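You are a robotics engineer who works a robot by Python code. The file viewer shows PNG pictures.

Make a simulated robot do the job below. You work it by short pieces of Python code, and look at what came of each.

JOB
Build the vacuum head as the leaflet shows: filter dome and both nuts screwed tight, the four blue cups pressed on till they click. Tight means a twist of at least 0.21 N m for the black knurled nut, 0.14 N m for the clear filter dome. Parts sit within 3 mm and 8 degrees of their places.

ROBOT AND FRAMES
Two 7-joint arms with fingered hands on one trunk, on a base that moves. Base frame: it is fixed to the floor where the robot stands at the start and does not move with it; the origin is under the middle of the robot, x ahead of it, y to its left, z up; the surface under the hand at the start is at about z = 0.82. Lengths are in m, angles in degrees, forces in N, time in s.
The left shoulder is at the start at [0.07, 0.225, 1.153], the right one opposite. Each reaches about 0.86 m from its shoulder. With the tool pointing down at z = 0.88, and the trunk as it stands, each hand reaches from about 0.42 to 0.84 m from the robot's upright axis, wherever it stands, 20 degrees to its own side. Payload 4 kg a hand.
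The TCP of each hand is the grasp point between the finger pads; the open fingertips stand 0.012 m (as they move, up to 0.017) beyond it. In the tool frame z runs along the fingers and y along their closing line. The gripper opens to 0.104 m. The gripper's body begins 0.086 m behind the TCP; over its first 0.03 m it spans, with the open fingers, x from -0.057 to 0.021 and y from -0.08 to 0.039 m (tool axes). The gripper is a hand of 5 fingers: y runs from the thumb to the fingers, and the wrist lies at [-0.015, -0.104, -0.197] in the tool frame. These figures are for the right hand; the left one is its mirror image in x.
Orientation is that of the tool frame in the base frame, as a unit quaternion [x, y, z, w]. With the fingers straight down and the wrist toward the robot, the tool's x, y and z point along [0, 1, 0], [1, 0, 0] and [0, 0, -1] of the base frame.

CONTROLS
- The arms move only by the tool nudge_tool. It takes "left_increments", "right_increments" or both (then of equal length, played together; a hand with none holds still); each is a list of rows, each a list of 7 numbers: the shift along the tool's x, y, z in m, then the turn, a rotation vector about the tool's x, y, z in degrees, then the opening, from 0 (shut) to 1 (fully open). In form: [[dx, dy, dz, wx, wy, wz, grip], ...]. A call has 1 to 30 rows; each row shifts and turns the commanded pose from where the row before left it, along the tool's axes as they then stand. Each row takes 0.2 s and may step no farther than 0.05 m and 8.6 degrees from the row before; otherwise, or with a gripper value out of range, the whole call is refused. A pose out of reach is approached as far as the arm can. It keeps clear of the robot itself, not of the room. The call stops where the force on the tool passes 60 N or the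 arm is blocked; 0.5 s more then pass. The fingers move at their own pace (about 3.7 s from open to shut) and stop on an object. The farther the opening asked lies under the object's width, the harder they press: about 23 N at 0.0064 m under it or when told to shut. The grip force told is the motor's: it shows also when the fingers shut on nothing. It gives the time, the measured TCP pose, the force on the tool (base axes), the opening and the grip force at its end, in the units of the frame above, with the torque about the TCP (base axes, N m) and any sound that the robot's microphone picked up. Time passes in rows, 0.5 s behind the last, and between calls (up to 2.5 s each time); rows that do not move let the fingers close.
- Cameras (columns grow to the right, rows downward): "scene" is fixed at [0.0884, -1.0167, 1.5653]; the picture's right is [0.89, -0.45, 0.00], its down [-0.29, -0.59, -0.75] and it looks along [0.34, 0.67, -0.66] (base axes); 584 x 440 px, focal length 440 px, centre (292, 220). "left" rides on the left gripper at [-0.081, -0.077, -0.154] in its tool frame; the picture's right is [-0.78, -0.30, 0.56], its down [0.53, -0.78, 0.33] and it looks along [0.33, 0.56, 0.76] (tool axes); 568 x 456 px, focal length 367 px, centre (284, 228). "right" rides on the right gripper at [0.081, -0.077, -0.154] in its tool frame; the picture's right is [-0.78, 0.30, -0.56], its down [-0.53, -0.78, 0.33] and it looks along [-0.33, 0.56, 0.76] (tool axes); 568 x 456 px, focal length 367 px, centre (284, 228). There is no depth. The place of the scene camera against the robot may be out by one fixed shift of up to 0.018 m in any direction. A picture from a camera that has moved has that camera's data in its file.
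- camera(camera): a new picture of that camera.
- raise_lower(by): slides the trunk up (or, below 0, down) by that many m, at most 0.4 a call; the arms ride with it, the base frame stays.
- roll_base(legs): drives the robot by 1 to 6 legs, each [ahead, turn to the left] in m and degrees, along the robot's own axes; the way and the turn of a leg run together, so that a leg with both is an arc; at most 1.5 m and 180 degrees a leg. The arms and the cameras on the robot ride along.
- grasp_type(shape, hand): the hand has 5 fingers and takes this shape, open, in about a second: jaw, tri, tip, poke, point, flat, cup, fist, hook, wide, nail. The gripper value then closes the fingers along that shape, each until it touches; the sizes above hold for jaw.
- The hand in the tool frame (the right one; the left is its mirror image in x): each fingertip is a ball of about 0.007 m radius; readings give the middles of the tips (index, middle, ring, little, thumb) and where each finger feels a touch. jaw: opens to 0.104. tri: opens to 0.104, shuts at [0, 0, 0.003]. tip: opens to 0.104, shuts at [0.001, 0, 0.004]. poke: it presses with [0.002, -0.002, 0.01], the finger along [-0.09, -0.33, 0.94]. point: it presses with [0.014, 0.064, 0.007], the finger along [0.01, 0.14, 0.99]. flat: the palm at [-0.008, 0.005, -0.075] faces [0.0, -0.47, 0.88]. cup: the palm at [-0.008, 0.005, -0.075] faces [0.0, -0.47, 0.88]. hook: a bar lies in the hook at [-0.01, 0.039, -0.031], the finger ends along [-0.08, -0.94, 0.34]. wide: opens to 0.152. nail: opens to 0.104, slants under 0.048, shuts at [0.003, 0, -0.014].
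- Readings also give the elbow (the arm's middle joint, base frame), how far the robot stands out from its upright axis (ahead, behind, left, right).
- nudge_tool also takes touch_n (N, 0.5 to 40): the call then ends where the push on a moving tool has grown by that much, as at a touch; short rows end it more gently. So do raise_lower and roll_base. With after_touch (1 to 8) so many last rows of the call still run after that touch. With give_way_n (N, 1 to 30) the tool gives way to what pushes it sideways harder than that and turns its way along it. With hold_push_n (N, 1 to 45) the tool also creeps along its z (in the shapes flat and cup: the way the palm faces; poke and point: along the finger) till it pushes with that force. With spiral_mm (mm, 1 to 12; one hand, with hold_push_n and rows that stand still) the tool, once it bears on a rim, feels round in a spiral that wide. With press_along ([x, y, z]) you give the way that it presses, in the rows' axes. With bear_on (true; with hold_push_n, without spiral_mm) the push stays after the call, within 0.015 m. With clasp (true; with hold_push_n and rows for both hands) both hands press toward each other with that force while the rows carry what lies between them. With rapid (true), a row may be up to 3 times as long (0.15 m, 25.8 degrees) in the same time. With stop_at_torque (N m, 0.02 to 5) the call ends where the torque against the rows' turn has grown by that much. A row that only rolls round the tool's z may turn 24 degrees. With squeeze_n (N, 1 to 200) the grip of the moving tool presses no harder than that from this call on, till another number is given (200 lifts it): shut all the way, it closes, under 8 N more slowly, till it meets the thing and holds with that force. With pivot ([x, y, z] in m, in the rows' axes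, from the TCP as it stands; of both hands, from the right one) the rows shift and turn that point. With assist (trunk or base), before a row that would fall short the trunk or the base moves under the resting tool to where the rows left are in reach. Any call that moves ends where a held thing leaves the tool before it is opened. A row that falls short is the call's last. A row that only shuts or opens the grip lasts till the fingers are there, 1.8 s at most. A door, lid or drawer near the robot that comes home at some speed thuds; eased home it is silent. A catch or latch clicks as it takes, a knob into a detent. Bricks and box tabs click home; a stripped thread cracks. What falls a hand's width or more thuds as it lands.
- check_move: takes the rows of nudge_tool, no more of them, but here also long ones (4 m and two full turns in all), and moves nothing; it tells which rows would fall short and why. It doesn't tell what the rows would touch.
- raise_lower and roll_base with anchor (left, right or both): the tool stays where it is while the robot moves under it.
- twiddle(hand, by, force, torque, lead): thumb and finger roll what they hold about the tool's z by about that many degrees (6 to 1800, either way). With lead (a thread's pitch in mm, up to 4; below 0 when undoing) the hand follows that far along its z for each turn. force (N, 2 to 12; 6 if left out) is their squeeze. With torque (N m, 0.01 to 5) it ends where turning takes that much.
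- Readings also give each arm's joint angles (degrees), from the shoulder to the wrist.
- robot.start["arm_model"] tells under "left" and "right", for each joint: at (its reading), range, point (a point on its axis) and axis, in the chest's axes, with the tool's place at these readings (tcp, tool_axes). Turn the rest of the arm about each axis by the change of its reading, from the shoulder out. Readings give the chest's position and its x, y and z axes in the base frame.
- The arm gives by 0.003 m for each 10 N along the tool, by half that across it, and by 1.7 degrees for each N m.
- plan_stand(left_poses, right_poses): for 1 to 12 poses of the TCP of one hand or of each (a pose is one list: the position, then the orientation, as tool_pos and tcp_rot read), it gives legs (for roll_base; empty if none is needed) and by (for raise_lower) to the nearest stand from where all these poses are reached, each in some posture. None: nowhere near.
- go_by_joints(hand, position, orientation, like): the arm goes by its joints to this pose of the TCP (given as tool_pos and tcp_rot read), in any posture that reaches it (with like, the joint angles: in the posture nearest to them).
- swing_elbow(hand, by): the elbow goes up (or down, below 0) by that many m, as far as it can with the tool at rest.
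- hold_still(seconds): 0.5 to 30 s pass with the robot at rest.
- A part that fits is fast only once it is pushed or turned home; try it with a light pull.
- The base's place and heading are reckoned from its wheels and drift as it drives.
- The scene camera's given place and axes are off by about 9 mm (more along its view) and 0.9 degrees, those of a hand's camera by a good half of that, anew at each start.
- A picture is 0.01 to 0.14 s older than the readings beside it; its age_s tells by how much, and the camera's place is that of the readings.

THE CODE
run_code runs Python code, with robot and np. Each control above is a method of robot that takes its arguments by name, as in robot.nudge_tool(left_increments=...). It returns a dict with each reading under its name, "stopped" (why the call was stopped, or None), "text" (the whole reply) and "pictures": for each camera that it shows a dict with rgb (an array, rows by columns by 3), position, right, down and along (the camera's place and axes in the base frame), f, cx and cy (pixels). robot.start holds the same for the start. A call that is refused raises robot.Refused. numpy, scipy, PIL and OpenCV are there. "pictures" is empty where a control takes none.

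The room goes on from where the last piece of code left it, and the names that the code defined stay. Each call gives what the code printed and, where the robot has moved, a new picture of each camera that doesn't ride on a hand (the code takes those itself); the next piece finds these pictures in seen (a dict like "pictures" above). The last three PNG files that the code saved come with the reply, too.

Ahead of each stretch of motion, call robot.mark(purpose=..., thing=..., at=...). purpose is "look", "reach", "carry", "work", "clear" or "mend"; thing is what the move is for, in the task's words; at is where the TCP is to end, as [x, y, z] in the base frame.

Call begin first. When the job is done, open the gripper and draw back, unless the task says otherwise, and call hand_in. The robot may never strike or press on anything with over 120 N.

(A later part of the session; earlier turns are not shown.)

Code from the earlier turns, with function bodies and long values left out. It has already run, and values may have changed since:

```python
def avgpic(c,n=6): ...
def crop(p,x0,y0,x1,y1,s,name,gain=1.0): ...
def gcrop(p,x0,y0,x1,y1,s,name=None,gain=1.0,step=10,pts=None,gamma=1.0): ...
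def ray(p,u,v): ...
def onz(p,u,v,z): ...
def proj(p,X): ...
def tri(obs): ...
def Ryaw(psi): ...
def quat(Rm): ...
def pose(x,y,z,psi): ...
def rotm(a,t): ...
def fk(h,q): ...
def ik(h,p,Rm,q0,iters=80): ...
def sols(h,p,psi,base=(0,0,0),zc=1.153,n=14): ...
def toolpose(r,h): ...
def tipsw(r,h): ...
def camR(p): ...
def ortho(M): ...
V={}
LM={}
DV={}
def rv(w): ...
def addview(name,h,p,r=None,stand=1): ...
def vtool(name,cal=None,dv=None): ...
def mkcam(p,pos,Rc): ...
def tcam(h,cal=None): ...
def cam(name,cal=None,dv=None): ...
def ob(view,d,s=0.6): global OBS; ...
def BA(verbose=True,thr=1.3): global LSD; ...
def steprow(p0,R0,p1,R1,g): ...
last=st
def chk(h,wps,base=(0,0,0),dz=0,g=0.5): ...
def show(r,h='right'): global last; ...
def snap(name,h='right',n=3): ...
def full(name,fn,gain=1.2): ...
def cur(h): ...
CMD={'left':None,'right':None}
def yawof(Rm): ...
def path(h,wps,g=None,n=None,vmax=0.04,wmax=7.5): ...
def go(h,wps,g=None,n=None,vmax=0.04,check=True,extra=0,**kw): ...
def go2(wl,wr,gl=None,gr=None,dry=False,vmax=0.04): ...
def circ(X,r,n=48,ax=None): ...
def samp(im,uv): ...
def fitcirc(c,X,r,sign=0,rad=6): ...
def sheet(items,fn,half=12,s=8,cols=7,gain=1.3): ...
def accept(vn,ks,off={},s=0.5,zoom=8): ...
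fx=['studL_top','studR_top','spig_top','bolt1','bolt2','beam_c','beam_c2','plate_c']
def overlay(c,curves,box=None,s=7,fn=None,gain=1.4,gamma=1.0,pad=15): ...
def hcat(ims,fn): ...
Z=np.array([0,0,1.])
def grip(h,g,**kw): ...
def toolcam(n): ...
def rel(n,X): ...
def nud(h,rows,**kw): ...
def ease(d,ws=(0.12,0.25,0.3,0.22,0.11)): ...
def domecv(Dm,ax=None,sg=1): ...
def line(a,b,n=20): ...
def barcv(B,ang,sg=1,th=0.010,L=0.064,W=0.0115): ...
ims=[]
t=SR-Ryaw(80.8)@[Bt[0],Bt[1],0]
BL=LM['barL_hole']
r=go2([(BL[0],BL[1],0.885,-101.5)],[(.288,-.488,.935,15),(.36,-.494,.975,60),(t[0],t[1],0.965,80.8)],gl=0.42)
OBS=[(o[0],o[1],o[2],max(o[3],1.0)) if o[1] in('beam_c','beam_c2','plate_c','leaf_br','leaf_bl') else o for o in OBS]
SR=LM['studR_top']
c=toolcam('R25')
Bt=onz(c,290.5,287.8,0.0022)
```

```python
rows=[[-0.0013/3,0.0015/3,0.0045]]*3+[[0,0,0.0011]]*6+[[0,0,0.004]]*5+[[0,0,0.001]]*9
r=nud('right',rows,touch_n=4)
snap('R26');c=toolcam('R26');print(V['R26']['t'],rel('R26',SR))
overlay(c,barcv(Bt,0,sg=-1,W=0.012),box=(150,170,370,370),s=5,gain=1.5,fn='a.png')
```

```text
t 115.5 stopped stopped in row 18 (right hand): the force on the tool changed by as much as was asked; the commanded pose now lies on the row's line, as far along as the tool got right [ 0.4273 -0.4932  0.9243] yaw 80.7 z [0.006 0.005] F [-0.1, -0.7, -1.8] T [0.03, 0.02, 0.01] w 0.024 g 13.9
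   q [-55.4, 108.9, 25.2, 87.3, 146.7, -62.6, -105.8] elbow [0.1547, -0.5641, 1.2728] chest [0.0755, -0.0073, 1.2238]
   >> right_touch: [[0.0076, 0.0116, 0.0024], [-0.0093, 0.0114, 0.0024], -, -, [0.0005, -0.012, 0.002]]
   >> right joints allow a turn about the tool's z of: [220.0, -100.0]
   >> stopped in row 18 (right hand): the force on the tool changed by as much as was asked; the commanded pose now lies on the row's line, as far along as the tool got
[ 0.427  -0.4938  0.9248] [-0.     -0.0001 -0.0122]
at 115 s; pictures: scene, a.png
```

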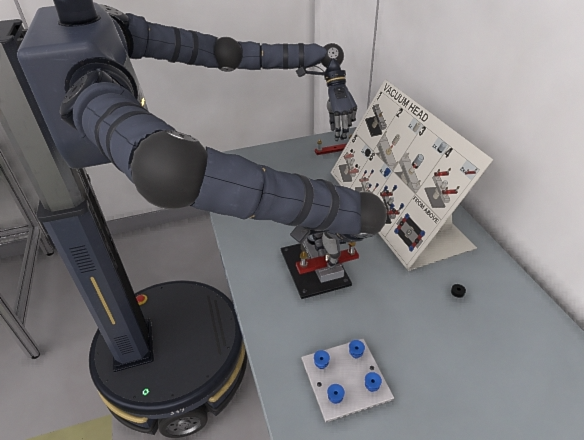

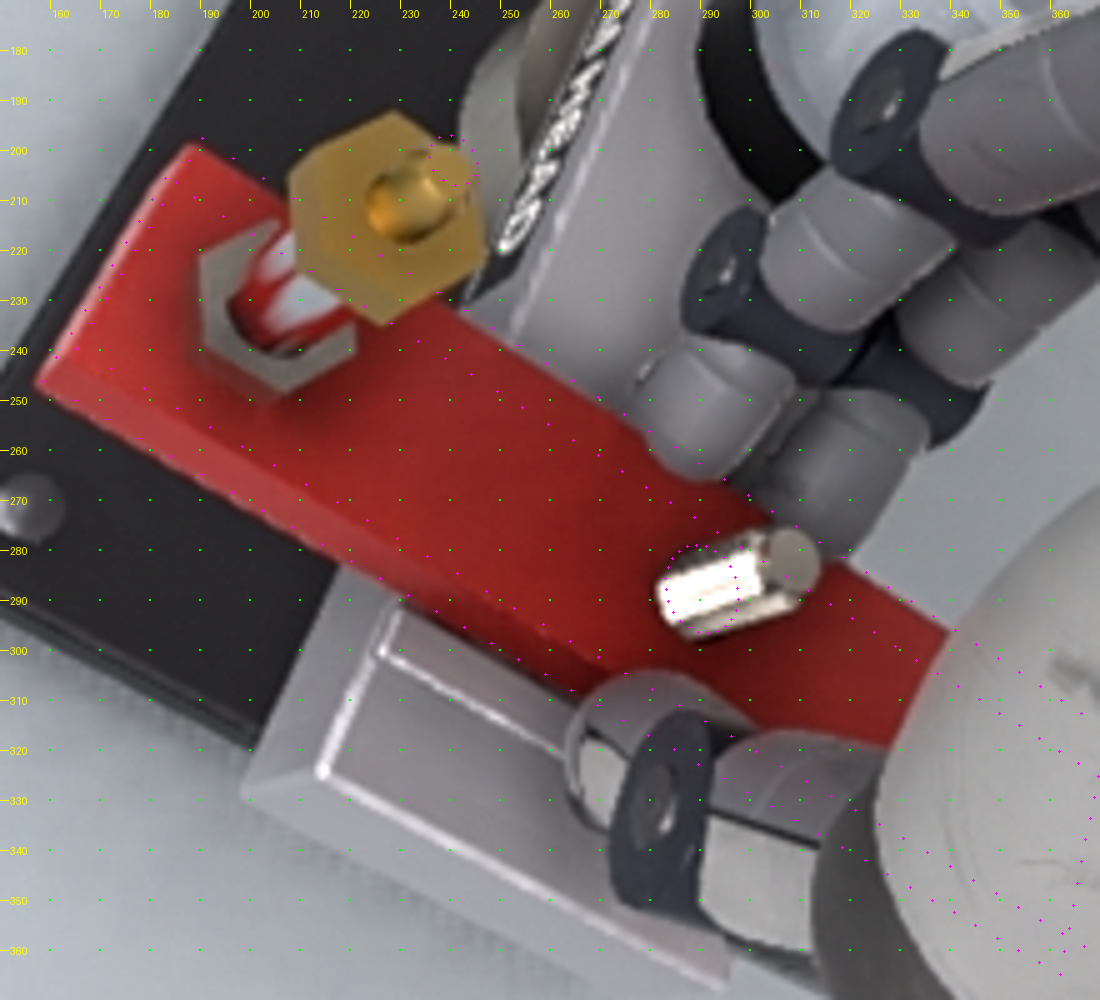

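```python
r=nud('right',[[0,0,0]]*4,hold_push_n=4)
snap('R27');c=toolcam('R27');print(V['R27']['t'],rel('R27',SR),r['right_fingertips'])
overlay(c,barcv(Bt,0,sg=-1,W=0.012),box=(150,170,370,370),s=5,gain=1.5,fn='a.png')
```

```text
t 116.5 stopped None right [ 0.4274 -0.4929  0.9239] yaw 80.6 z [0.004 0.002] F [0.8, -0.6, 3.0] T [0.07, 0.05, 0.04] w 0.0244 g 14.2
   q [-55.6, 109.1, 25.3, 87.2, 146.7, -62.5, -105.6] elbow [0.1566, -0.5632, 1.2761] chest [0.0752, -0.0066, 1.2255]
   >> left_mean force: [-0.09, 0.24, -0.1]
   >> right_mean force: [-0.13, -0.38, 2.26]
   >> right_touch: [[0.0091, 0.0139, 0.0062], [-0.0094, 0.0121, 0.0022], -, -, [-0.0001, -0.0114, 0.002]]
   >> right joints allow a turn about the tool's z of: [220.0, -100.0]
[ 0.4273 -0.4933  0.9242] [ 0.0002 -0.0007 -0.0127] [[0.0079, 0.0176, 0.003], [-0.009, 0.0176, 0.0024], [-0.0244, -0.0054, -0.0654], [-0.0377, -0.0054, -0.0709], [0.0002, -0.017, 0.0022]]
at 117 s; pictures: scene, a.png
```

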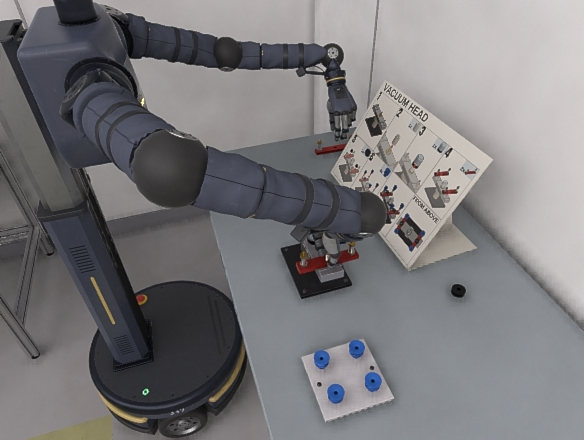

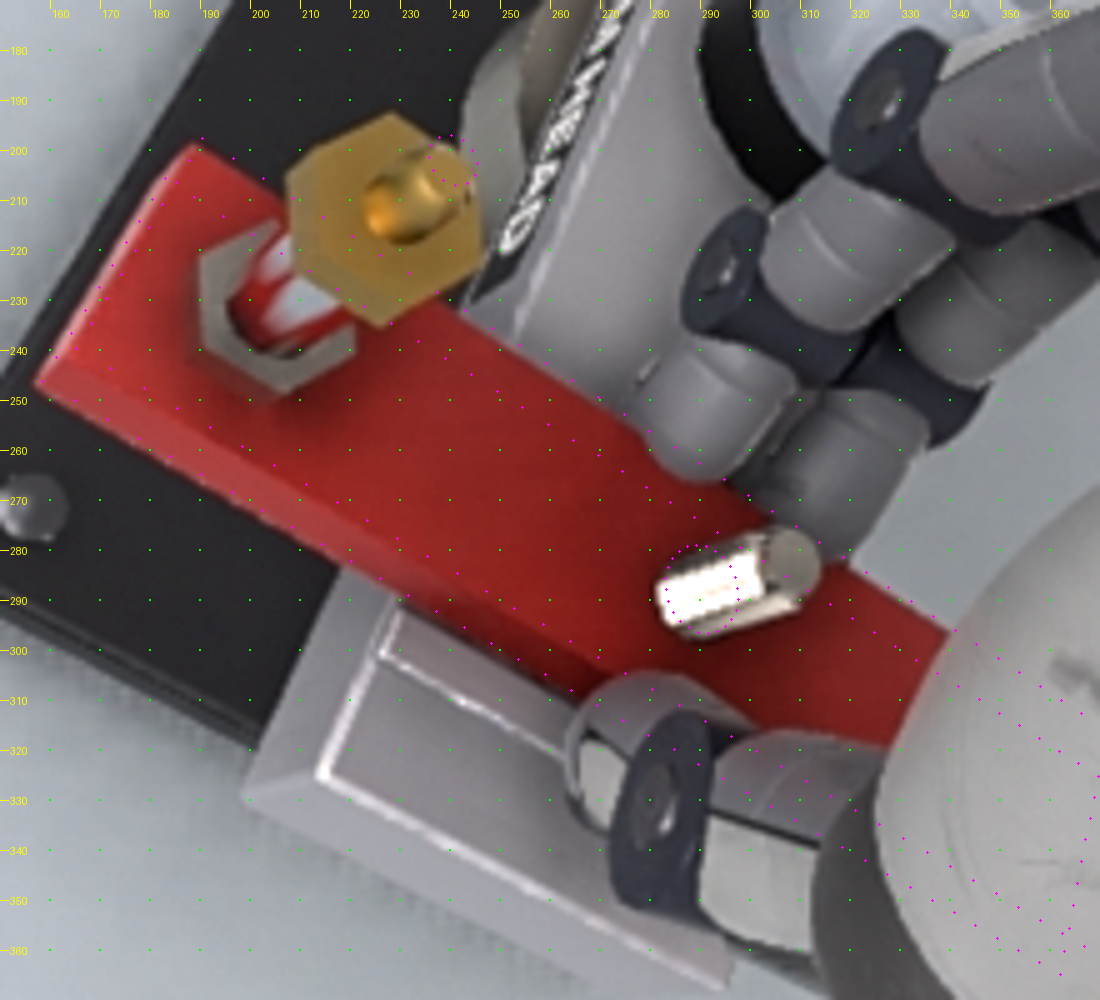

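```python
robot.mark(purpose='clear',thing='near red bar',at=[float(SR[0]),float(SR[1]),0.975])
r=nud('right',[[0,0,-0.0008,0,0,0,0.36],[0,0,-0.0002,0,0,0,0.36],[0,0,-0.0005,0,0,0,0.36],[0,0,-0.006,0,0,0,0.36],[0,0,-0.016,0,0,0,0.36],[0,0,-0.018,0,0,0,0.36],[0,0,-0.01,0,0,0,0.36]])
snap('R28');c=cam('R28')
overlay(c,barcv(SR*[1,1,0]+0.9185*Z,-9.2,W=0.012)+[circ(SR,0.003,24)],box=(120,200,340,380),s=5,gain=1.5,fn='a.png')
sheet({'R28':fx},'c.png',half=14,cols=6)
```

```text
t 119.1 stopped None right [ 0.4276 -0.4926  0.9741] yaw 80.6 z [ 0.004 -0.   ] F [-0.5, 0.2, 0.4] T [0.02, 0.04, 0.01] w 0.0373 g 0.0
   q [-45.3, 106.6, 24.2, 89.8, 142.4, -68.6, -98.7] elbow [0.1366, -0.5661, 1.2824] chest [0.0752, -0.0067, 1.2255]
   >> right joints allow a turn about the tool's z of: [120.0, -110.0]
at 119 s; pictures: scene, a.png, c.png
```

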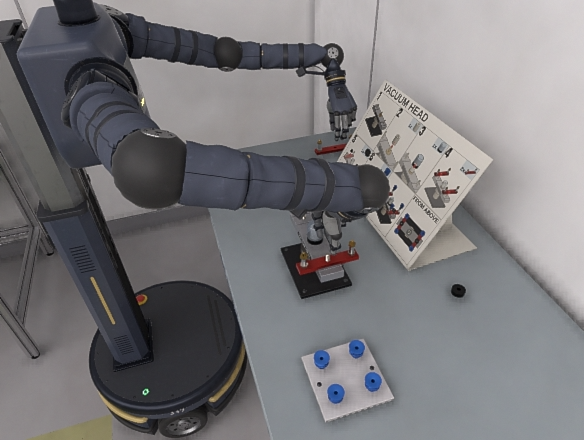

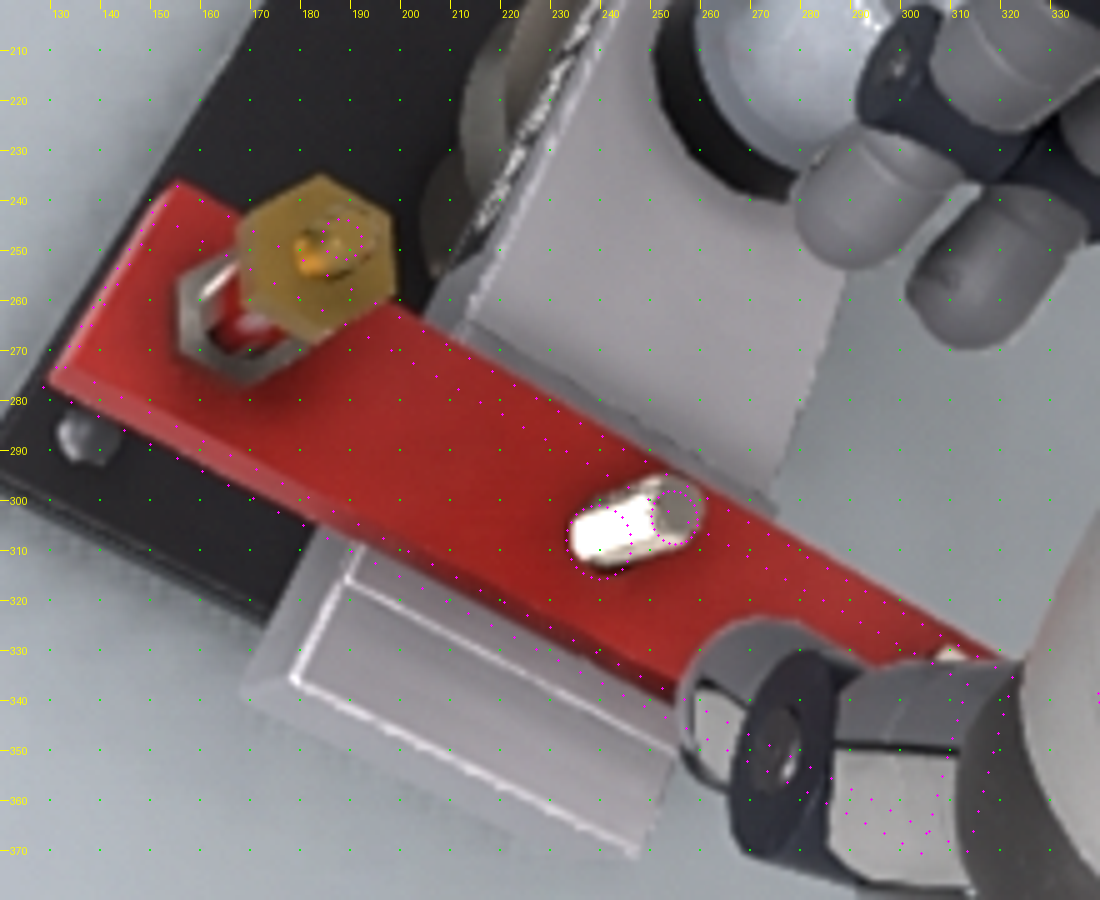

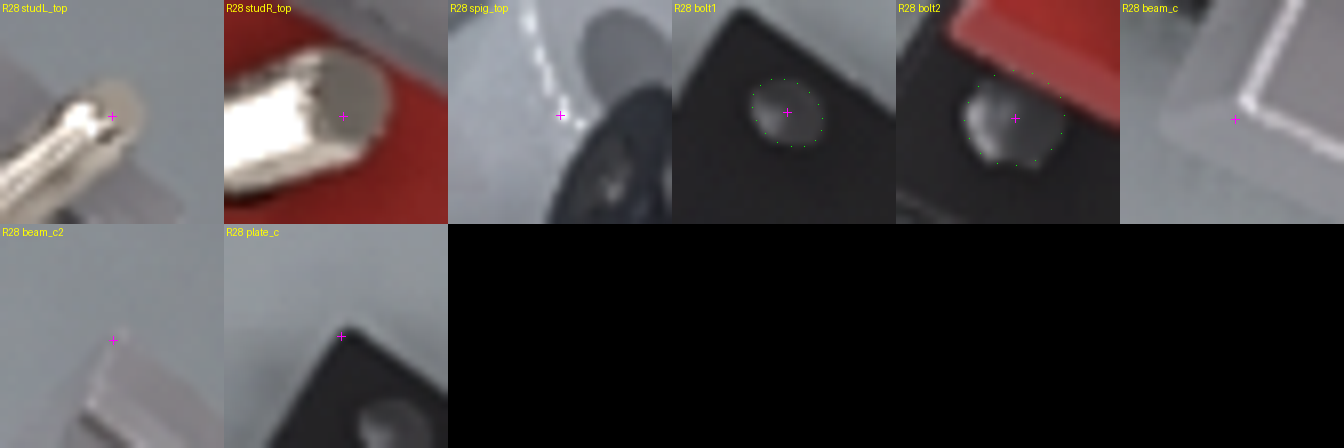

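```python
accept('R28',['bolt1'],{'studL_top':(9,-12),'studR_top':(7,-17)})
accept('R28',[],{'beam_c':(10,-15),'beam_c2':(8,-11),'plate_c':(9,-12)},s=1.0)
ob('R26',{'studR_top':(308,282.4)})
BA(['studL_top','studR_top','barL_hole','nutR'])
SR=LM['studR_top'];SL=LM['studL_top'];BL=LM['barL_hole'];N=LM['nutR']
rows,e=path('right',[(.47,-.53,1.0,60),(.60,-.62,.96,5),(N[0],N[1],.885,-12)],g=0.45)
print(robot.check_move(right_increments=rows)['text'])
snap('L7','left');c=cam('L7');u,_=fitcirc(c,BL,0.0044,1);d=rel('L7',onz(c,*u,BL[2]));print(d,rel('L7',BL),rel('L6',BL))
if np.linalg.norm(d[:2])<0.003:
    robot.mark(purpose='reach',thing='far red bar',at=[float(BL[0]),float(BL[1]),0.832])
    rows=[w+[0,0,0,0.34] for w in ease([d[0],d[1],d[2]-0.006],(0.2,0.3,0.3,0.2))]+[[0,0,0.0008,0,0,0,0.34]]*10
    print(robot.check_move(left_increments=rows)['text'])
    r=nud('left',rows,touch_n=2)
    snap('L8','left');c=cam('L8');u,_=fitcirc(c,BL,0.0044,1);print(V['L8']['t'],rel('L8',BL),rel('L8',onz(c,*u,BL[2])),r['left_fingertips'])
    overlay(c,barcv(BL,-11.3,W=0.012),box=(200,190,430,390),s=5,fn='a.png',gain=1.8)
```

```text
cost 105.1 n 271
scene [  2.8 -11.    8.4  14.   19.1  -5. ] +- [2.3 2.3 2.8 2.6 2.8 1.8]
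right [-0.4  0.   8.  12.3 -1.1 -0.5] +- [0.4 0.3 0.4 1.  1.2 1.2]
left [ 0.1  3.7 -0.1  5.   1.9  0.1] +- [0.8 0.6 0.8 1.5 1.7 2.5]
stand0 [-0.4  0.   4.9] +- [0.6 0.8 1.3]
  res S leaf_br [-1.4 -0.3]
  res R21 leaf_br [-1.7  1.7]
studL_top [ 0.4505 -0.3458  0.9375] [0.3 0.3 0.5]
studR_top [ 0.4265 -0.4936  0.9375] [0.3 0.2 0.4]
barL_hole [ 0.7421 -0.0052  0.8304] [0.5 0.4 0.6]
nutR [ 0.673  -0.6328  0.8355] [1.3 0.9 1.1]
right hand would fall short: row 12, 13, 14 (row 12: joint 1, 5 at its end (1 is at the shoulder); short by 0.03 m and 5.0 degrees; another posture of the arm reaches the last pose; with assist the robot looks for a place from which the rows are in reach)
right fingertips at the last pose, as now bent (base frame): [[0.7, -0.629, 0.881], [0.697, -0.646, 0.881], [0.662, -0.655, 0.94], [0.658, -0.667, 0.947], [0.647, -0.627, 0.882]]
[-0.0009 -0.0004  0.0539] [-0.0006 -0.      0.0539] [-0.001  -0.0006  0.0538]
every row is in reach
left fingertips at the last pose, as now bent (base frame): [[0.728, -0.031, 0.824], [0.746, -0.035, 0.824], [0.768, -0.003, 0.884], [0.78, -0.004, 0.89], [0.748, 0.025, 0.825]]
t 123.0 stopped stopped in row 11 (left hand): the force on the tool changed by as much as was asked; the commanded pose now lies on the row's line, as far along as the tool got left [ 0.7431 -0.0056  0.8323] yaw -101.4 z [0.004 0.004] F [0.0, -0.3, 0.3] T [0.01, -0.01, 0.0] w 0.035 g 0.0
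   q [65.3, 8.1, -50.9, 22.7, 86.5, -76.8, -89.7] elbow [0.486, 0.1795, 1.0989] chest [0.0752, -0.0066, 1.2255]
   >> left_touch: [-, -, -, -, [-0.0034, -0.0296, 0.012]]
   >> left joints allow a turn about the tool's z of: [0.0, -180.0]
   >> stopped in row 11 (left hand): the force on the tool changed by as much as was asked; the commanded pose now lies on the row's line, as far along as the tool got
[ 0.7434 -0.0044  0.8321] [-0.0011  0.0011  0.0018] [-0.0004  0.0004  0.0018] [[-0.0093, 0.0249, 0.0042], [0.0093, 0.0236, 0.0043], [0.0253, -0.0066, -0.0545], [0.0356, -0.0078, -0.0617], [0.0001, -0.0264, 0.003]]
at 123 s; pictures: scene, a.png
```

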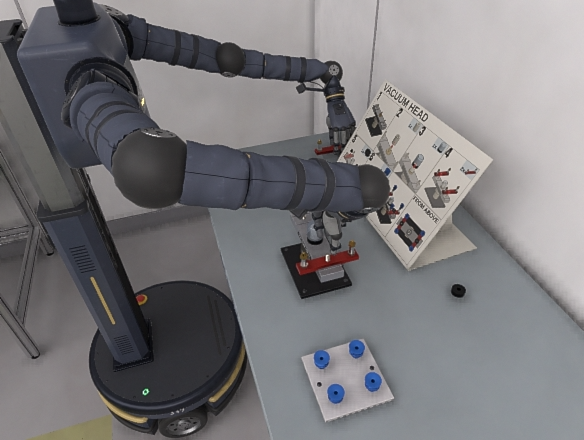

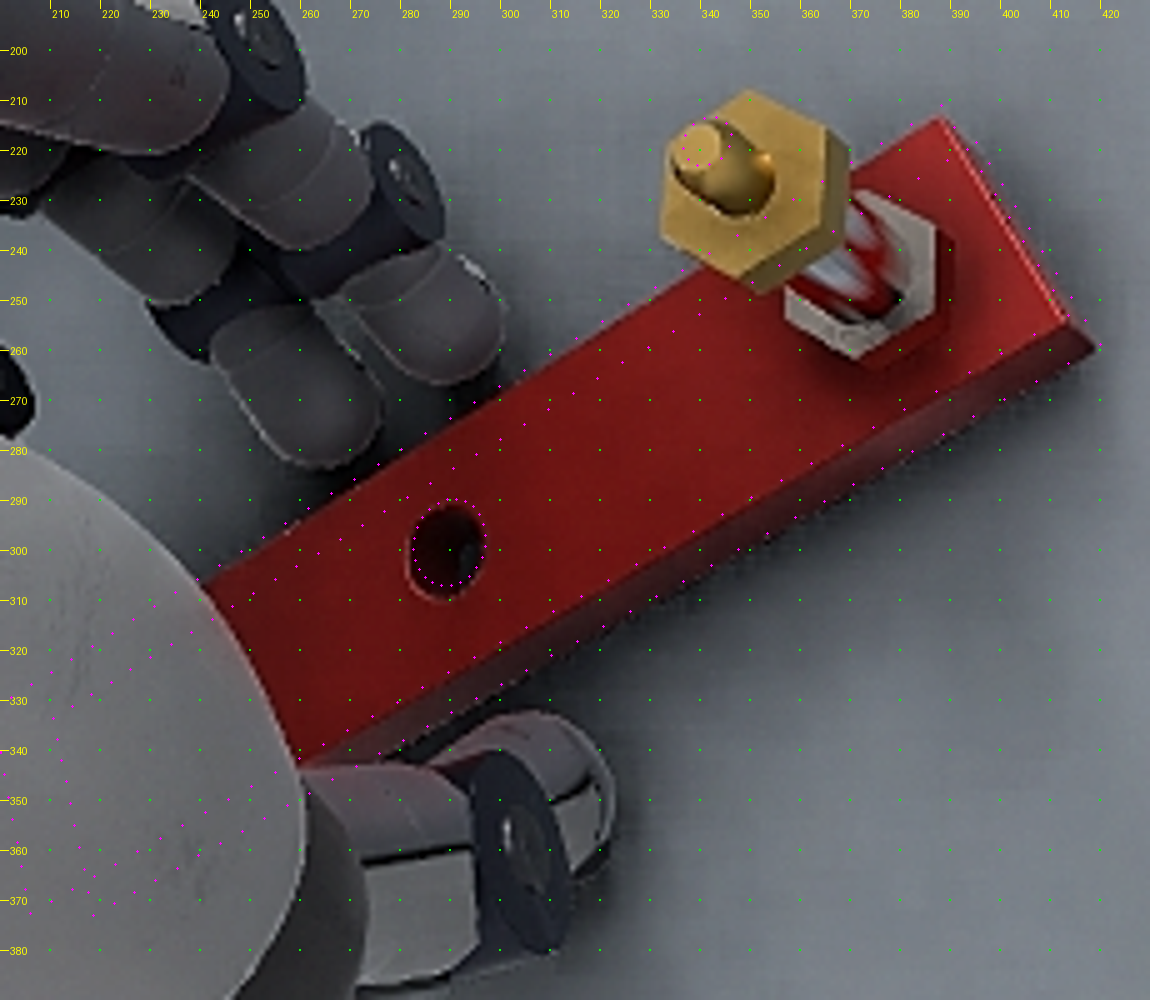

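```python
ob('L8',{'barL_hole':u,'barLb1':(339.4,219.2)})
grip('left',0.13,squeeze_n=14)
snap('L9','left')
robot.mark(purpose='carry',thing='far red bar',at=[float(SL[0]),float(SL[1]),0.924])
if last['left_width']>0.018:
    r=nud('left',[[0,0,-0.004],[-0.001,0,-0.009],[-0.003,0,-0.012],[-0.003,0,-0.008]])
snap('L10','left')
ims=[]
for n in['L9','L10']:
    c=toolcam(n);u,_=fitcirc(c,[0,0,0.002],0.0044,1);Bt=onz(c,*u,0.002);print(u,Bt,V[n]['t'])
    ims.append(overlay(c,barcv(Bt,0,sg=-1,W=0.012),box=(230,195,430,365),s=4,gain=1.8))
hcat(ims,'a.png')
robot.mark(purpose='reach',thing='far black knurled nut',at=[float(N[0]),float(N[1]),0.833])
r=robot.swing_elbow(hand='right',by=-0.13);show(r)
rows,e=path('right',[(.47,-.53,1.0,60),(.60,-.62,.96,5),(N[0],N[1],.885,-12),(N[0],N[1],.83,-12)],g=0.45)
print(robot.check_move(right_increments=rows)['text'])
```

```text
t 124.2 stopped None left [ 0.7432 -0.0059  0.8322] yaw -101.4 z [ 0.002 -0.   ] F [0.8, -0.4, 0.0] T [0.05, 0.03, 0.04] w 0.0214 g 13.9
   q [65.3, 8.1, -50.8, 22.6, 86.6, -76.8, -89.8] elbow [0.486, 0.1795, 1.0989] chest [0.0754, -0.0068, 1.2255]
   >> left_mean force: [0.21, -0.1, 0.72]
   >> left_touch: [[-0.009, 0.0131, 0.0047], [0.0081, 0.0136, 0.0027], -, -, [0.0, -0.0106, 0.0024]]
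   >> right_mean force: [-0.31, 0.1, -0.03]
   >> left joints allow a turn about the tool's z of: [0.0, -180.0]
   tips [[-0.0091, 0.0184, 0.0053], [0.0082, 0.0181, 0.0029], [0.0248, -0.0078, -0.0612], [0.0365, -0.0078, -0.0669], [0.0003, -0.0157, 0.0025]]
t 125.5 stopped None left [ 0.7352 -0.0033  0.8641] yaw -101.4 z [0.002 0.002] F [-0.4, -0.4, -1.7] T [0.03, 0.03, 0.0] w 0.0214 g 14.0
   q [63.3, 14.0, -50.6, 38.1, 85.7, -79.2, -80.1] elbow [0.4835, 0.2161, 1.0894] chest [0.0756, -0.0068, 1.2255]
   >> left_touch: [[-0.0085, 0.0132, 0.0047], [0.0086, 0.0131, 0.0039], -, -, [0.0001, -0.0108, 0.0032]]
   >> left joints allow a turn about the tool's z of: [10.0, -190.0]
[288.6098 298.3375] [-0.0004  0.0016  0.002 ] [ 0.7434 -0.0048  0.832 ]
[288.0098 298.2375] [-0.0001  0.0018  0.002 ] [ 0.7354 -0.0032  0.8639]
t 126.6 stopped None right [ 0.428  -0.493   0.9738] yaw 80.6 z [ 0.004 -0.   ] F [0.1, -0.1, 0.5] T [0.0, 0.04, 0.04] w 0.0373 g 0.0
   q [-64.3, 100.8, 50.3, 89.6, 133.1, -73.9, -92.8] elbow [0.1236, -0.5714, 1.2454] chest [0.0756, -0.007, 1.2258]
   >> left_touch: [[-0.0095, 0.013, 0.0043], [0.0092, 0.0124, 0.0042], -, -, [0.0004, -0.0109, 0.0028]]
   >> right hand out of reach, approached as far as the arm can: row 1
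right hand would fall short: row 13, 14, 15, 16, 17 (row 13: joint 1, 5 at its end (1 is at the shoulder); short by 0.02 m and 4.0 degrees; another posture of the arm reaches the last pose; with assist the robot looks for a place from which the rows are in reach)
right fingertips at the last pose, as now bent (base frame): [[0.699, -0.63, 0.826], [0.696, -0.646, 0.826], [0.661, -0.655, 0.885], [0.657, -0.667, 0.892], [0.647, -0.627, 0.827]]
at 127 s; pictures: scene, a.png
```

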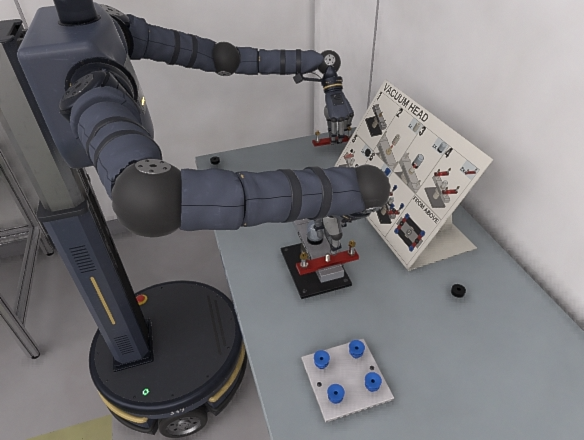

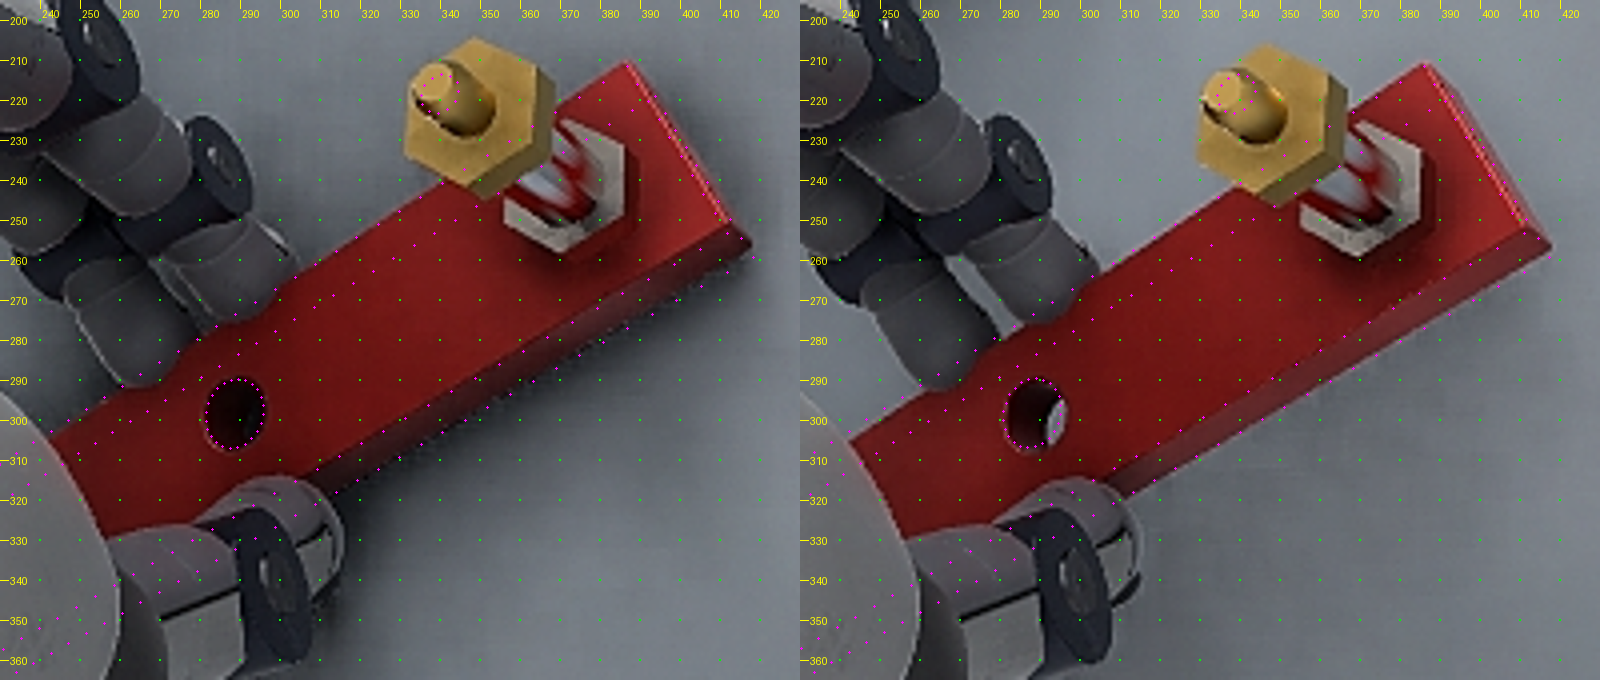

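```python
CMD['right']=None
for wps in [[(.43,-.53,1.0,35),(.48,-.6,.97,-10)],[(.43,-.52,.99,30),(.44,-.58,.96,-10),(.52,-.63,.90,-12)],[(.41,-.55,.98,50),(.41,-.62,.93,0),(.52,-.65,.90,-12)],[(.43,-.5,1.0,20),(.46,-.52,1.0,-15),(.58,-.6,.96,-15)]]:
    rows,e=path('right',wps+[(N[0],N[1],.885,-12),(N[0],N[1],.83,-12)],g=0.45)
    print(len(rows),robot.check_move(right_increments=rows)['text'].split('\n')[0])
Rb=np.array(last['chest axes']).T;o=np.array(last['chest position']);q0=np.array(last['right_joint angles'])
x,Rc,pts,_=fk('right',q0);print(Rb@x+o)
for q,e in sols('right',(N[0],N[1],.90),-12,(o[0],o[1],-9.85),o[2],25): print(q.round(0),e.round(2))
```

```text
25 every row is in reach
26 every row is in reach
25 every row is in reach
27 right hand would fall short: row 23, 24, 25, 26, 27 (row 23: joint 1, 5 at its end (1 is at the shoulder); short by 0.018 m and 1.0 degrees; another posture of the arm reaches the last pose; with assist the robot looks for a place from which the rows are in reach)
[ 0.4274 -0.4937  0.9748]
[ 55.  25.  17.  40.  18. -66. -30.] [ 0.33 -0.43  1.07]
[  82.   48. -105.   40.  -69.   36.  168.] [ 0.29 -0.51  1.19]
[ 60.  17.  43.  40.  -6. -67. -42.] [ 0.36 -0.39  1.08]
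[ 83.  11. 109.  40. 115.  53. 115.] [ 0.4  -0.38  1.18]
[ 58.  42. -35.  40.  60. -55. -14.] [ 0.29 -0.49  1.11]
[ 59.  43. -39.  40.  62. -54. -13.] [ 0.29 -0.49  1.11]
[ 54.  29.   6.  40.  28. -64. -26.] [ 0.32 -0.44  1.07]
[ 59.  43. -41.  40.  64. -53. -13.] [ 0.29 -0.49  1.11]
[ 57.  20.  31.  40.   5. -67. -36.] [ 0.35 -0.41  1.07]
[  94.   42. -144.   40.  152.  -27.  -26.] [ 0.32 -0.49  1.23]
[ 55.  37. -18.  40.  46. -59. -18.] [ 0.3  -0.47  1.09]
[  94.   42. -145.   40.  -26.   27.  153.] [ 0.32 -0.49  1.23]
[ 76.  10.  89.  40. 134.  59. 120.] [ 0.4  -0.37  1.15]
[ 70.  48. -74.  40.  87. -44. -10.] [ 0.29 -0.51  1.15]
[  55.   25.   17.   40. -162.   66.  150.] [ 0.33 -0.43  1.07]
at 127 s; pictures: scene
```

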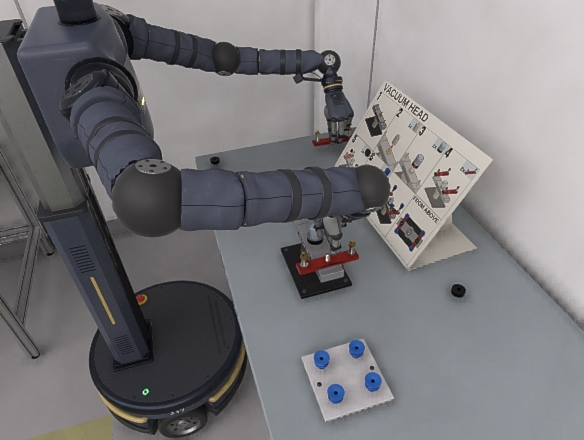

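```python
robot.mark(purpose='carry',thing='far red bar',at=[float(SL[0]),float(SL[1]),0.924])
r=go2([(.66,-.005,.925,-101),(.53,-.11,.972,-100),(.462,-.29,.978,-99.2)],[(.43,-.53,.997,35),(.48,-.6,.97,-10),(N[0],N[1],.885,-12)],gr=0.6)
if r:
    robot.mark(purpose='reach',thing='far black knurled nut',at=[float(N[0]),float(N[1]),0.833])
    snap('R29');snap('L11','left');full('R29','a.png');full('L11','b.png',1.6)
    sheet({'L11':fx+['leaf_br'],'R29':['nutR','leaf_br']},'c.png',half=14,cols=6,gain=1.6)
```

```text
NOT MOVED 23 right hand would fall short: row 21, 22, 23 (row 21: joint 1, 5 at its end (1 is at the shoulder); short by 0.02 m and 0.0 degrees; another posture of the arm reaches the last pose; with assist the robot looks for a place from which the rows are in reach)
left fingertips at the last pose, as now bent (base frame): [[0.451, -0.307, 0.975], [0.468, -0.31, 0.975], [0.488, -0.29, 1.044], [0.5, -0.291, 1.05], [0.465, -0.275, 0.976]]
right fingertips at the last pose, as now bent (base frame): [[0.699, -0.63, 0.881], [0.696, -0.646, 0.881], [0.661, -0.655, 0.94], [0.657, -0.667, 0.947], [0.647, -0.627, 0.882]]
at 127 s; pictures: scene
```

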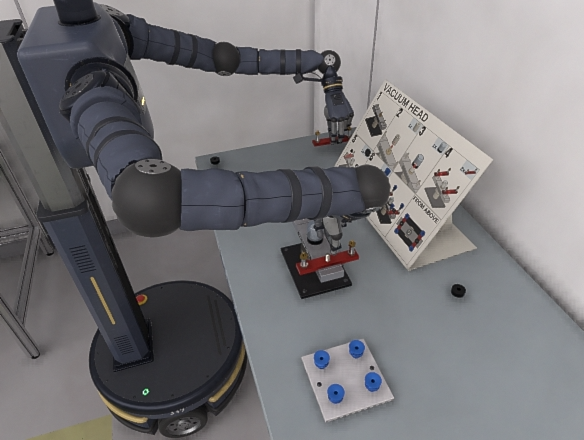

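```python
wl=[(.66,-.005,.925,-101),(.53,-.11,.972,-100),(.462,-.29,.978,-99.2)]
wr=[(.415,-.545,.985,50),(.42,-.61,.945,5),(.47,-.635,.905,-12)]
rows,e=path('right',wr,g=0.6);p,Rm=e
rows2=[steprow(p,Rm,np.array([N[0],N[1],.885]),Rm,0.5),[0,0,0.055,0,0,0,0.5]]
t=robot.check_move(right_increments=rows+rows2)['text'];print(t)
r=go2(wl,wr,gr=0.8) if 'short' not in t else None
if r:
    snap('R29');snap('L11','left');full('R29','a.png');full('L11','b.png',1.6)
    sheet({'L11':fx+['leaf_br'],'R29':['nutR','leaf_br']},'c.png',half=14,cols=6,gain=1.6)
```

```text
right hand would fall short: row 14, 15 (row 14: joint 1, 5 at its end (1 is at the shoulder); short by 0.09 m and 0.0 degrees; another posture of the arm reaches the last pose; with assist the robot looks for a place from which the rows are in reach)
right fingertips at the last pose, as now bent (base frame): [[0.699, -0.63, 0.826], [0.695, -0.646, 0.826], [0.661, -0.655, 0.885], [0.657, -0.667, 0.892], [0.646, -0.627, 0.827]]
at 127 s; pictures: scene
```

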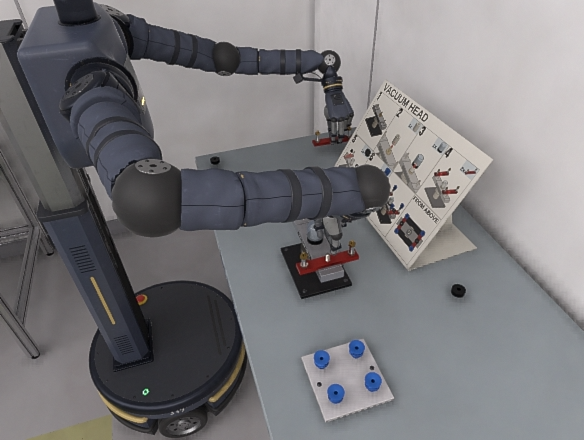

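```python
for wps in [[(.39,-.54,.98,45),(.39,-.61,.93,0),(.52,-.65,.90,-12)],[(.38,-.53,.98,45),(.37,-.59,.93,0),(.50,-.64,.90,-12)],[(.41,-.55,.98,50),(.41,-.62,.93,0),(.52,-.65,.90,-12)],[(.40,-.53,.985,40),(.42,-.58,.95,-5),(.52,-.63,.90,-12)]]:
    out=[]
    for n in(None,24,27):
        rows,e=path('right',wps+[(N[0],N[1],.885,-12)],g=0.45,n=n)
        out.append((len(rows),robot.check_move(right_increments=rows+[[0,0,.055,0,0,0,.5]])['text'].split('\n')[0][:45]))
    print(out)
q1,ok,_=ik('right',Rb.T@(np.array([N[0],N[1],.92])-o),Rb.T@Ryaw(-12),[55,37,-18,40,46,-59,-18])
for s in np.linspace(0,1,11):
    x,Rc,pts,_=fk('right',q0+s*(q1-q0));print((Rb@x+o).round(3),(Rb@Rc)[:,2].round(2))
```

```text
[(23, 'every row is in reach'), (24, 'every row is in reach'), (27, 'every row is in reach')]
[(24, 'every row is in reach'), (24, 'every row is in reach'), (27, 'every row is in reach')]
[(23, 'every row is in reach'), (24, 'every row is in reach'), (27, 'every row is in reach')]
[(22, 'every row is in reach'), (24, 'every row is in reach'), (27, 'every row is in reach')]
[ 0.427 -0.494  0.975] [ 0. -0. -1.]
[ 0.42  -0.577  0.986] [ 0.02 -0.12 -0.99]
[ 0.402 -0.645  0.986] [ 0.   -0.18 -0.98]
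[ 0.384 -0.695  0.971] [-0.03 -0.19 -0.98]
[ 0.375 -0.725  0.944] [-0.05 -0.15 -0.99]
[ 0.384 -0.738  0.91 ] [-0.06 -0.09 -0.99]
[ 0.413 -0.734  0.877] [-0.06 -0.03 -1.  ]
[ 0.463 -0.718  0.856] [-0.06  0.03 -1.  ]
[ 0.527 -0.693  0.853] [-0.05  0.05 -1.  ]
[ 0.599 -0.664  0.873] [-0.03  0.05 -1.  ]
[ 0.673 -0.633  0.92 ] [ 0.  0. -1.]
at 127 s; pictures: scene
```

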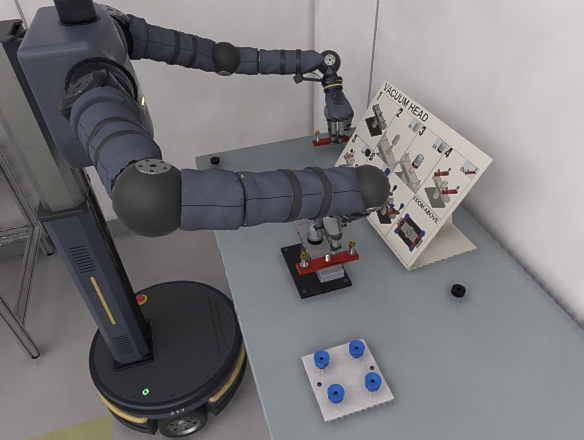

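```python
wr=[(.39,-.54,.985,45),(.39,-.61,.93,0),(.52,-.645,.90,-12),(N[0],N[1],.885,-12)]
r=go2(wl,wr,gr=0.8)
if r:
    snap('R29');snap('L11','left');full('R29','a.png');full('L11','b.png',1.6)
    sheet({'L11':fx+['leaf_br'],'R29':['nutR','leaf_br']},'c.png',half=14,cols=6,gain=1.6)
```

```text
t 133.3 stopped None left [ 0.4612 -0.2918  0.9784] yaw -99.3 z [-0.004 -0.002] F [1.0, -0.3, -0.8] T [0.0, 0.01, -0.01] w 0.0214 g 13.6
   q [64.5, -4.7, -69.0, 83.5, 67.6, -71.3, -10.7] elbow [0.4675, 0.1031, 1.0923] chest [0.0754, -0.0072, 1.224]
   >> left_touch: [[-0.0088, 0.0126, 0.0033], [0.0078, 0.0124, 0.0034], -, -, [-0.0008, -0.0104, 0.0023]]
   >> left joints allow a turn about the tool's z of: [50.0, -80.0]
   >> right joints allow a turn about the tool's z of: [80.0, -10.0]
t 133.3 stopped None right [ 0.6728 -0.6313  0.8857] yaw -11.9 z [ 0.004 -0.002] F [0.5, -1.6, 0.3] T [0.01, -0.02, -0.02] w 0.0831 g 0.0
   q [54.6, 38.0, -21.9, 39.2, 50.1, -56.3, -18.0] elbow [0.2952, -0.4744, 1.0877] chest [0.0754, -0.0072, 1.224]
   >> left_touch: [[-0.0088, 0.0126, 0.0033], [0.0078, 0.0124, 0.0034], -, -, [-0.0008, -0.0104, 0.0023]]
   >> left joints allow a turn about the tool's z of: [50.0, -80.0]
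   >> right joints allow a turn about the tool's z of: [80.0, -10.0]
at 133 s; pictures: scene, a.png, b.png, c.png
```

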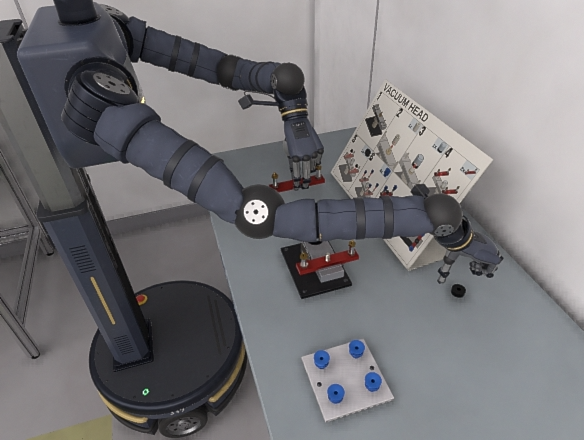

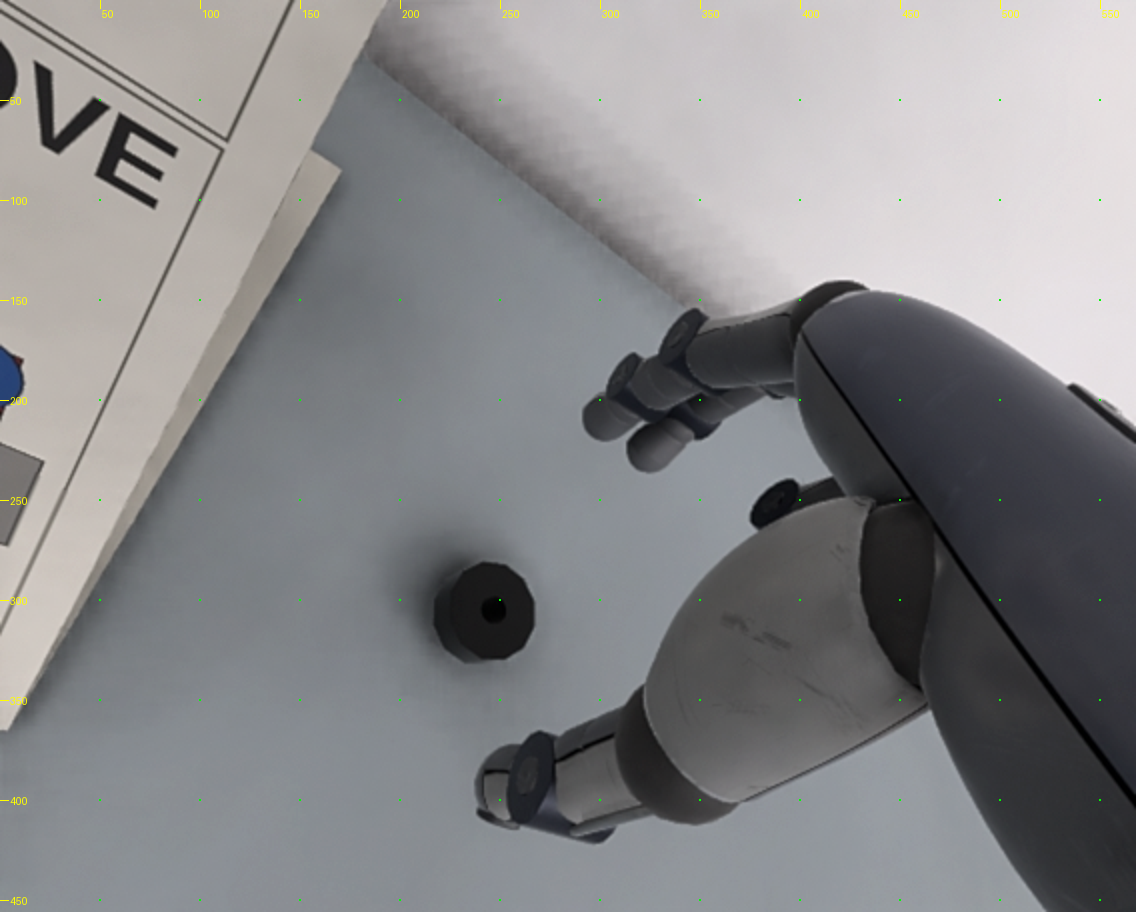

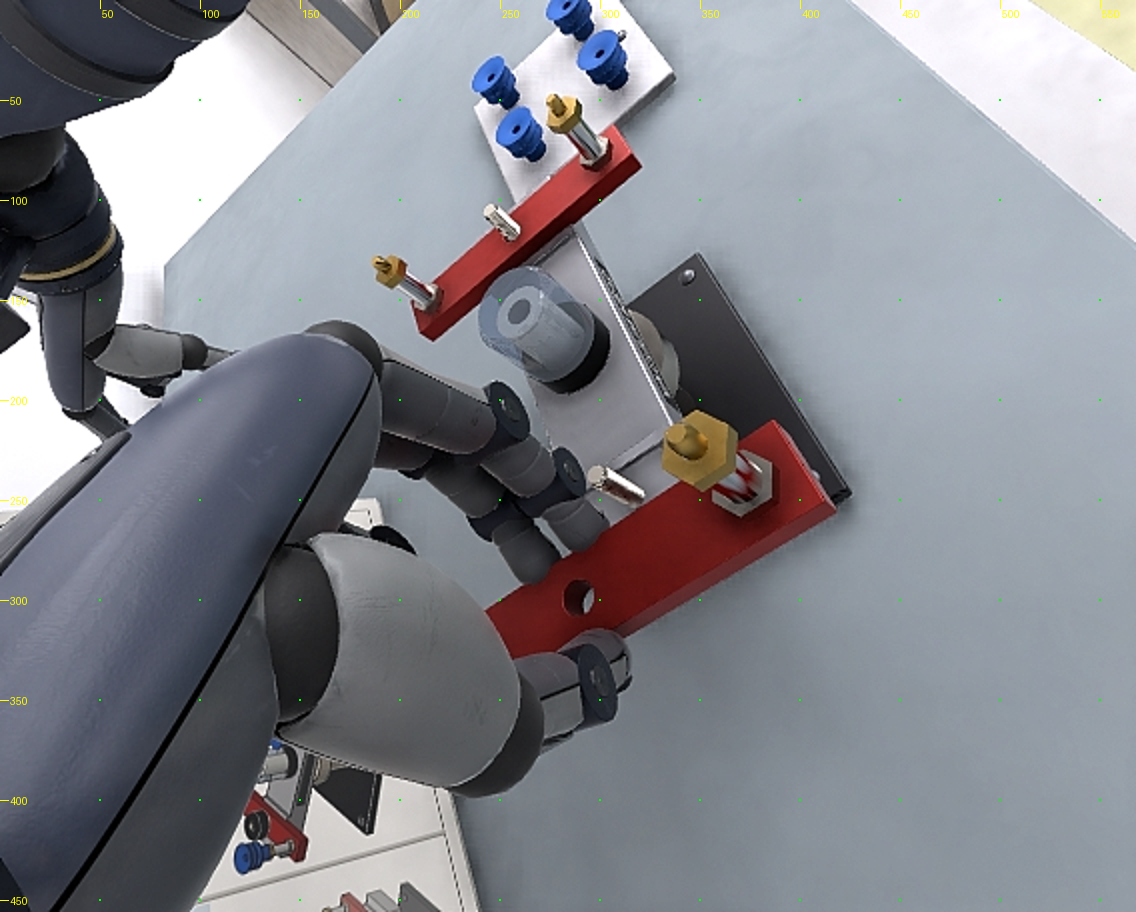

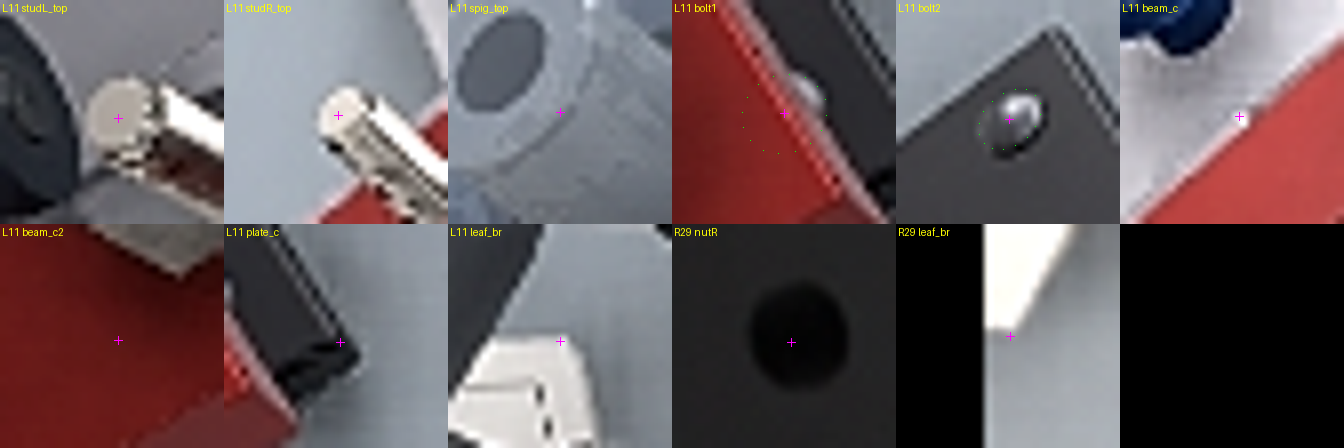

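```python
accept('L11',[],{'studL_top':(2,-4),'studR_top':(4,-2),'bolt2':(2,4)})
accept('L11',[],{'leaf_br':(15,-4)},s=1.0)
accept('R29',[],{'nutR':(9,-7)})
ub=np.array([np.cos(np.radians(-9.2)),np.sin(np.radians(-9.2)),0])
for nm,s_,i in[('RN',SR,-1),('RF',SR,1),('LN',SL,-1),('LF',SL,1)]: LM['p'+nm]=s_*[1,1,0]+i*0.0515*ub+0.9555*Z
c=toolcam('L11');u,_=fitcirc(c,[0,0,0.002],0.0044,1);Bt=onz(c,*u,0.002);print(u,Bt)
t=SL-Ryaw(-99.2)@[-0.0004,0.0015,0]
robot.mark(purpose='carry',thing='far red bar',at=[float(t[0]),float(t[1]),0.924])
go('left',[(t[0],t[1],0.965,-99.2)],vmax=0.022)
snap('L12','left');full('L12','b.png',1.6)
sheet({'L11':['pRN','pRF','cupA','cupB','cupC','cupD'],'L12':['studR_top','bolt1','bolt2','beam_c2','pRN','pRF','cupA','cupB','cupC','cupD'],'R28':['pRN']},'c.png',half=14,cols=6,gain=1.3)
```

```text
[288.4098 298.1375] [-0.0003  0.0017  0.002 ]
t 134.6 stopped None left [ 0.4528 -0.3467  0.9655] yaw -99.3 z [-0.004  0.   ] F [0.0, -0.6, -1.0] T [-0.05, -0.05, 0.04] w 0.0214 g 14.2
   q [72.7, -12.0, -80.0, 71.7, 75.5, -60.6, -9.7] elbow [0.4687, 0.0621, 1.1317] chest [0.0756, -0.0056, 1.2223]
   >> left_touch: [[-0.0084, 0.0131, 0.0042], [0.0082, 0.0128, 0.0031], -, -, [-0.0009, -0.0106, 0.0024]]
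   >> left joints allow a turn about the tool's z of: [30.0, -60.0]
at 135 s; pictures: scene, b.png, c.png
```

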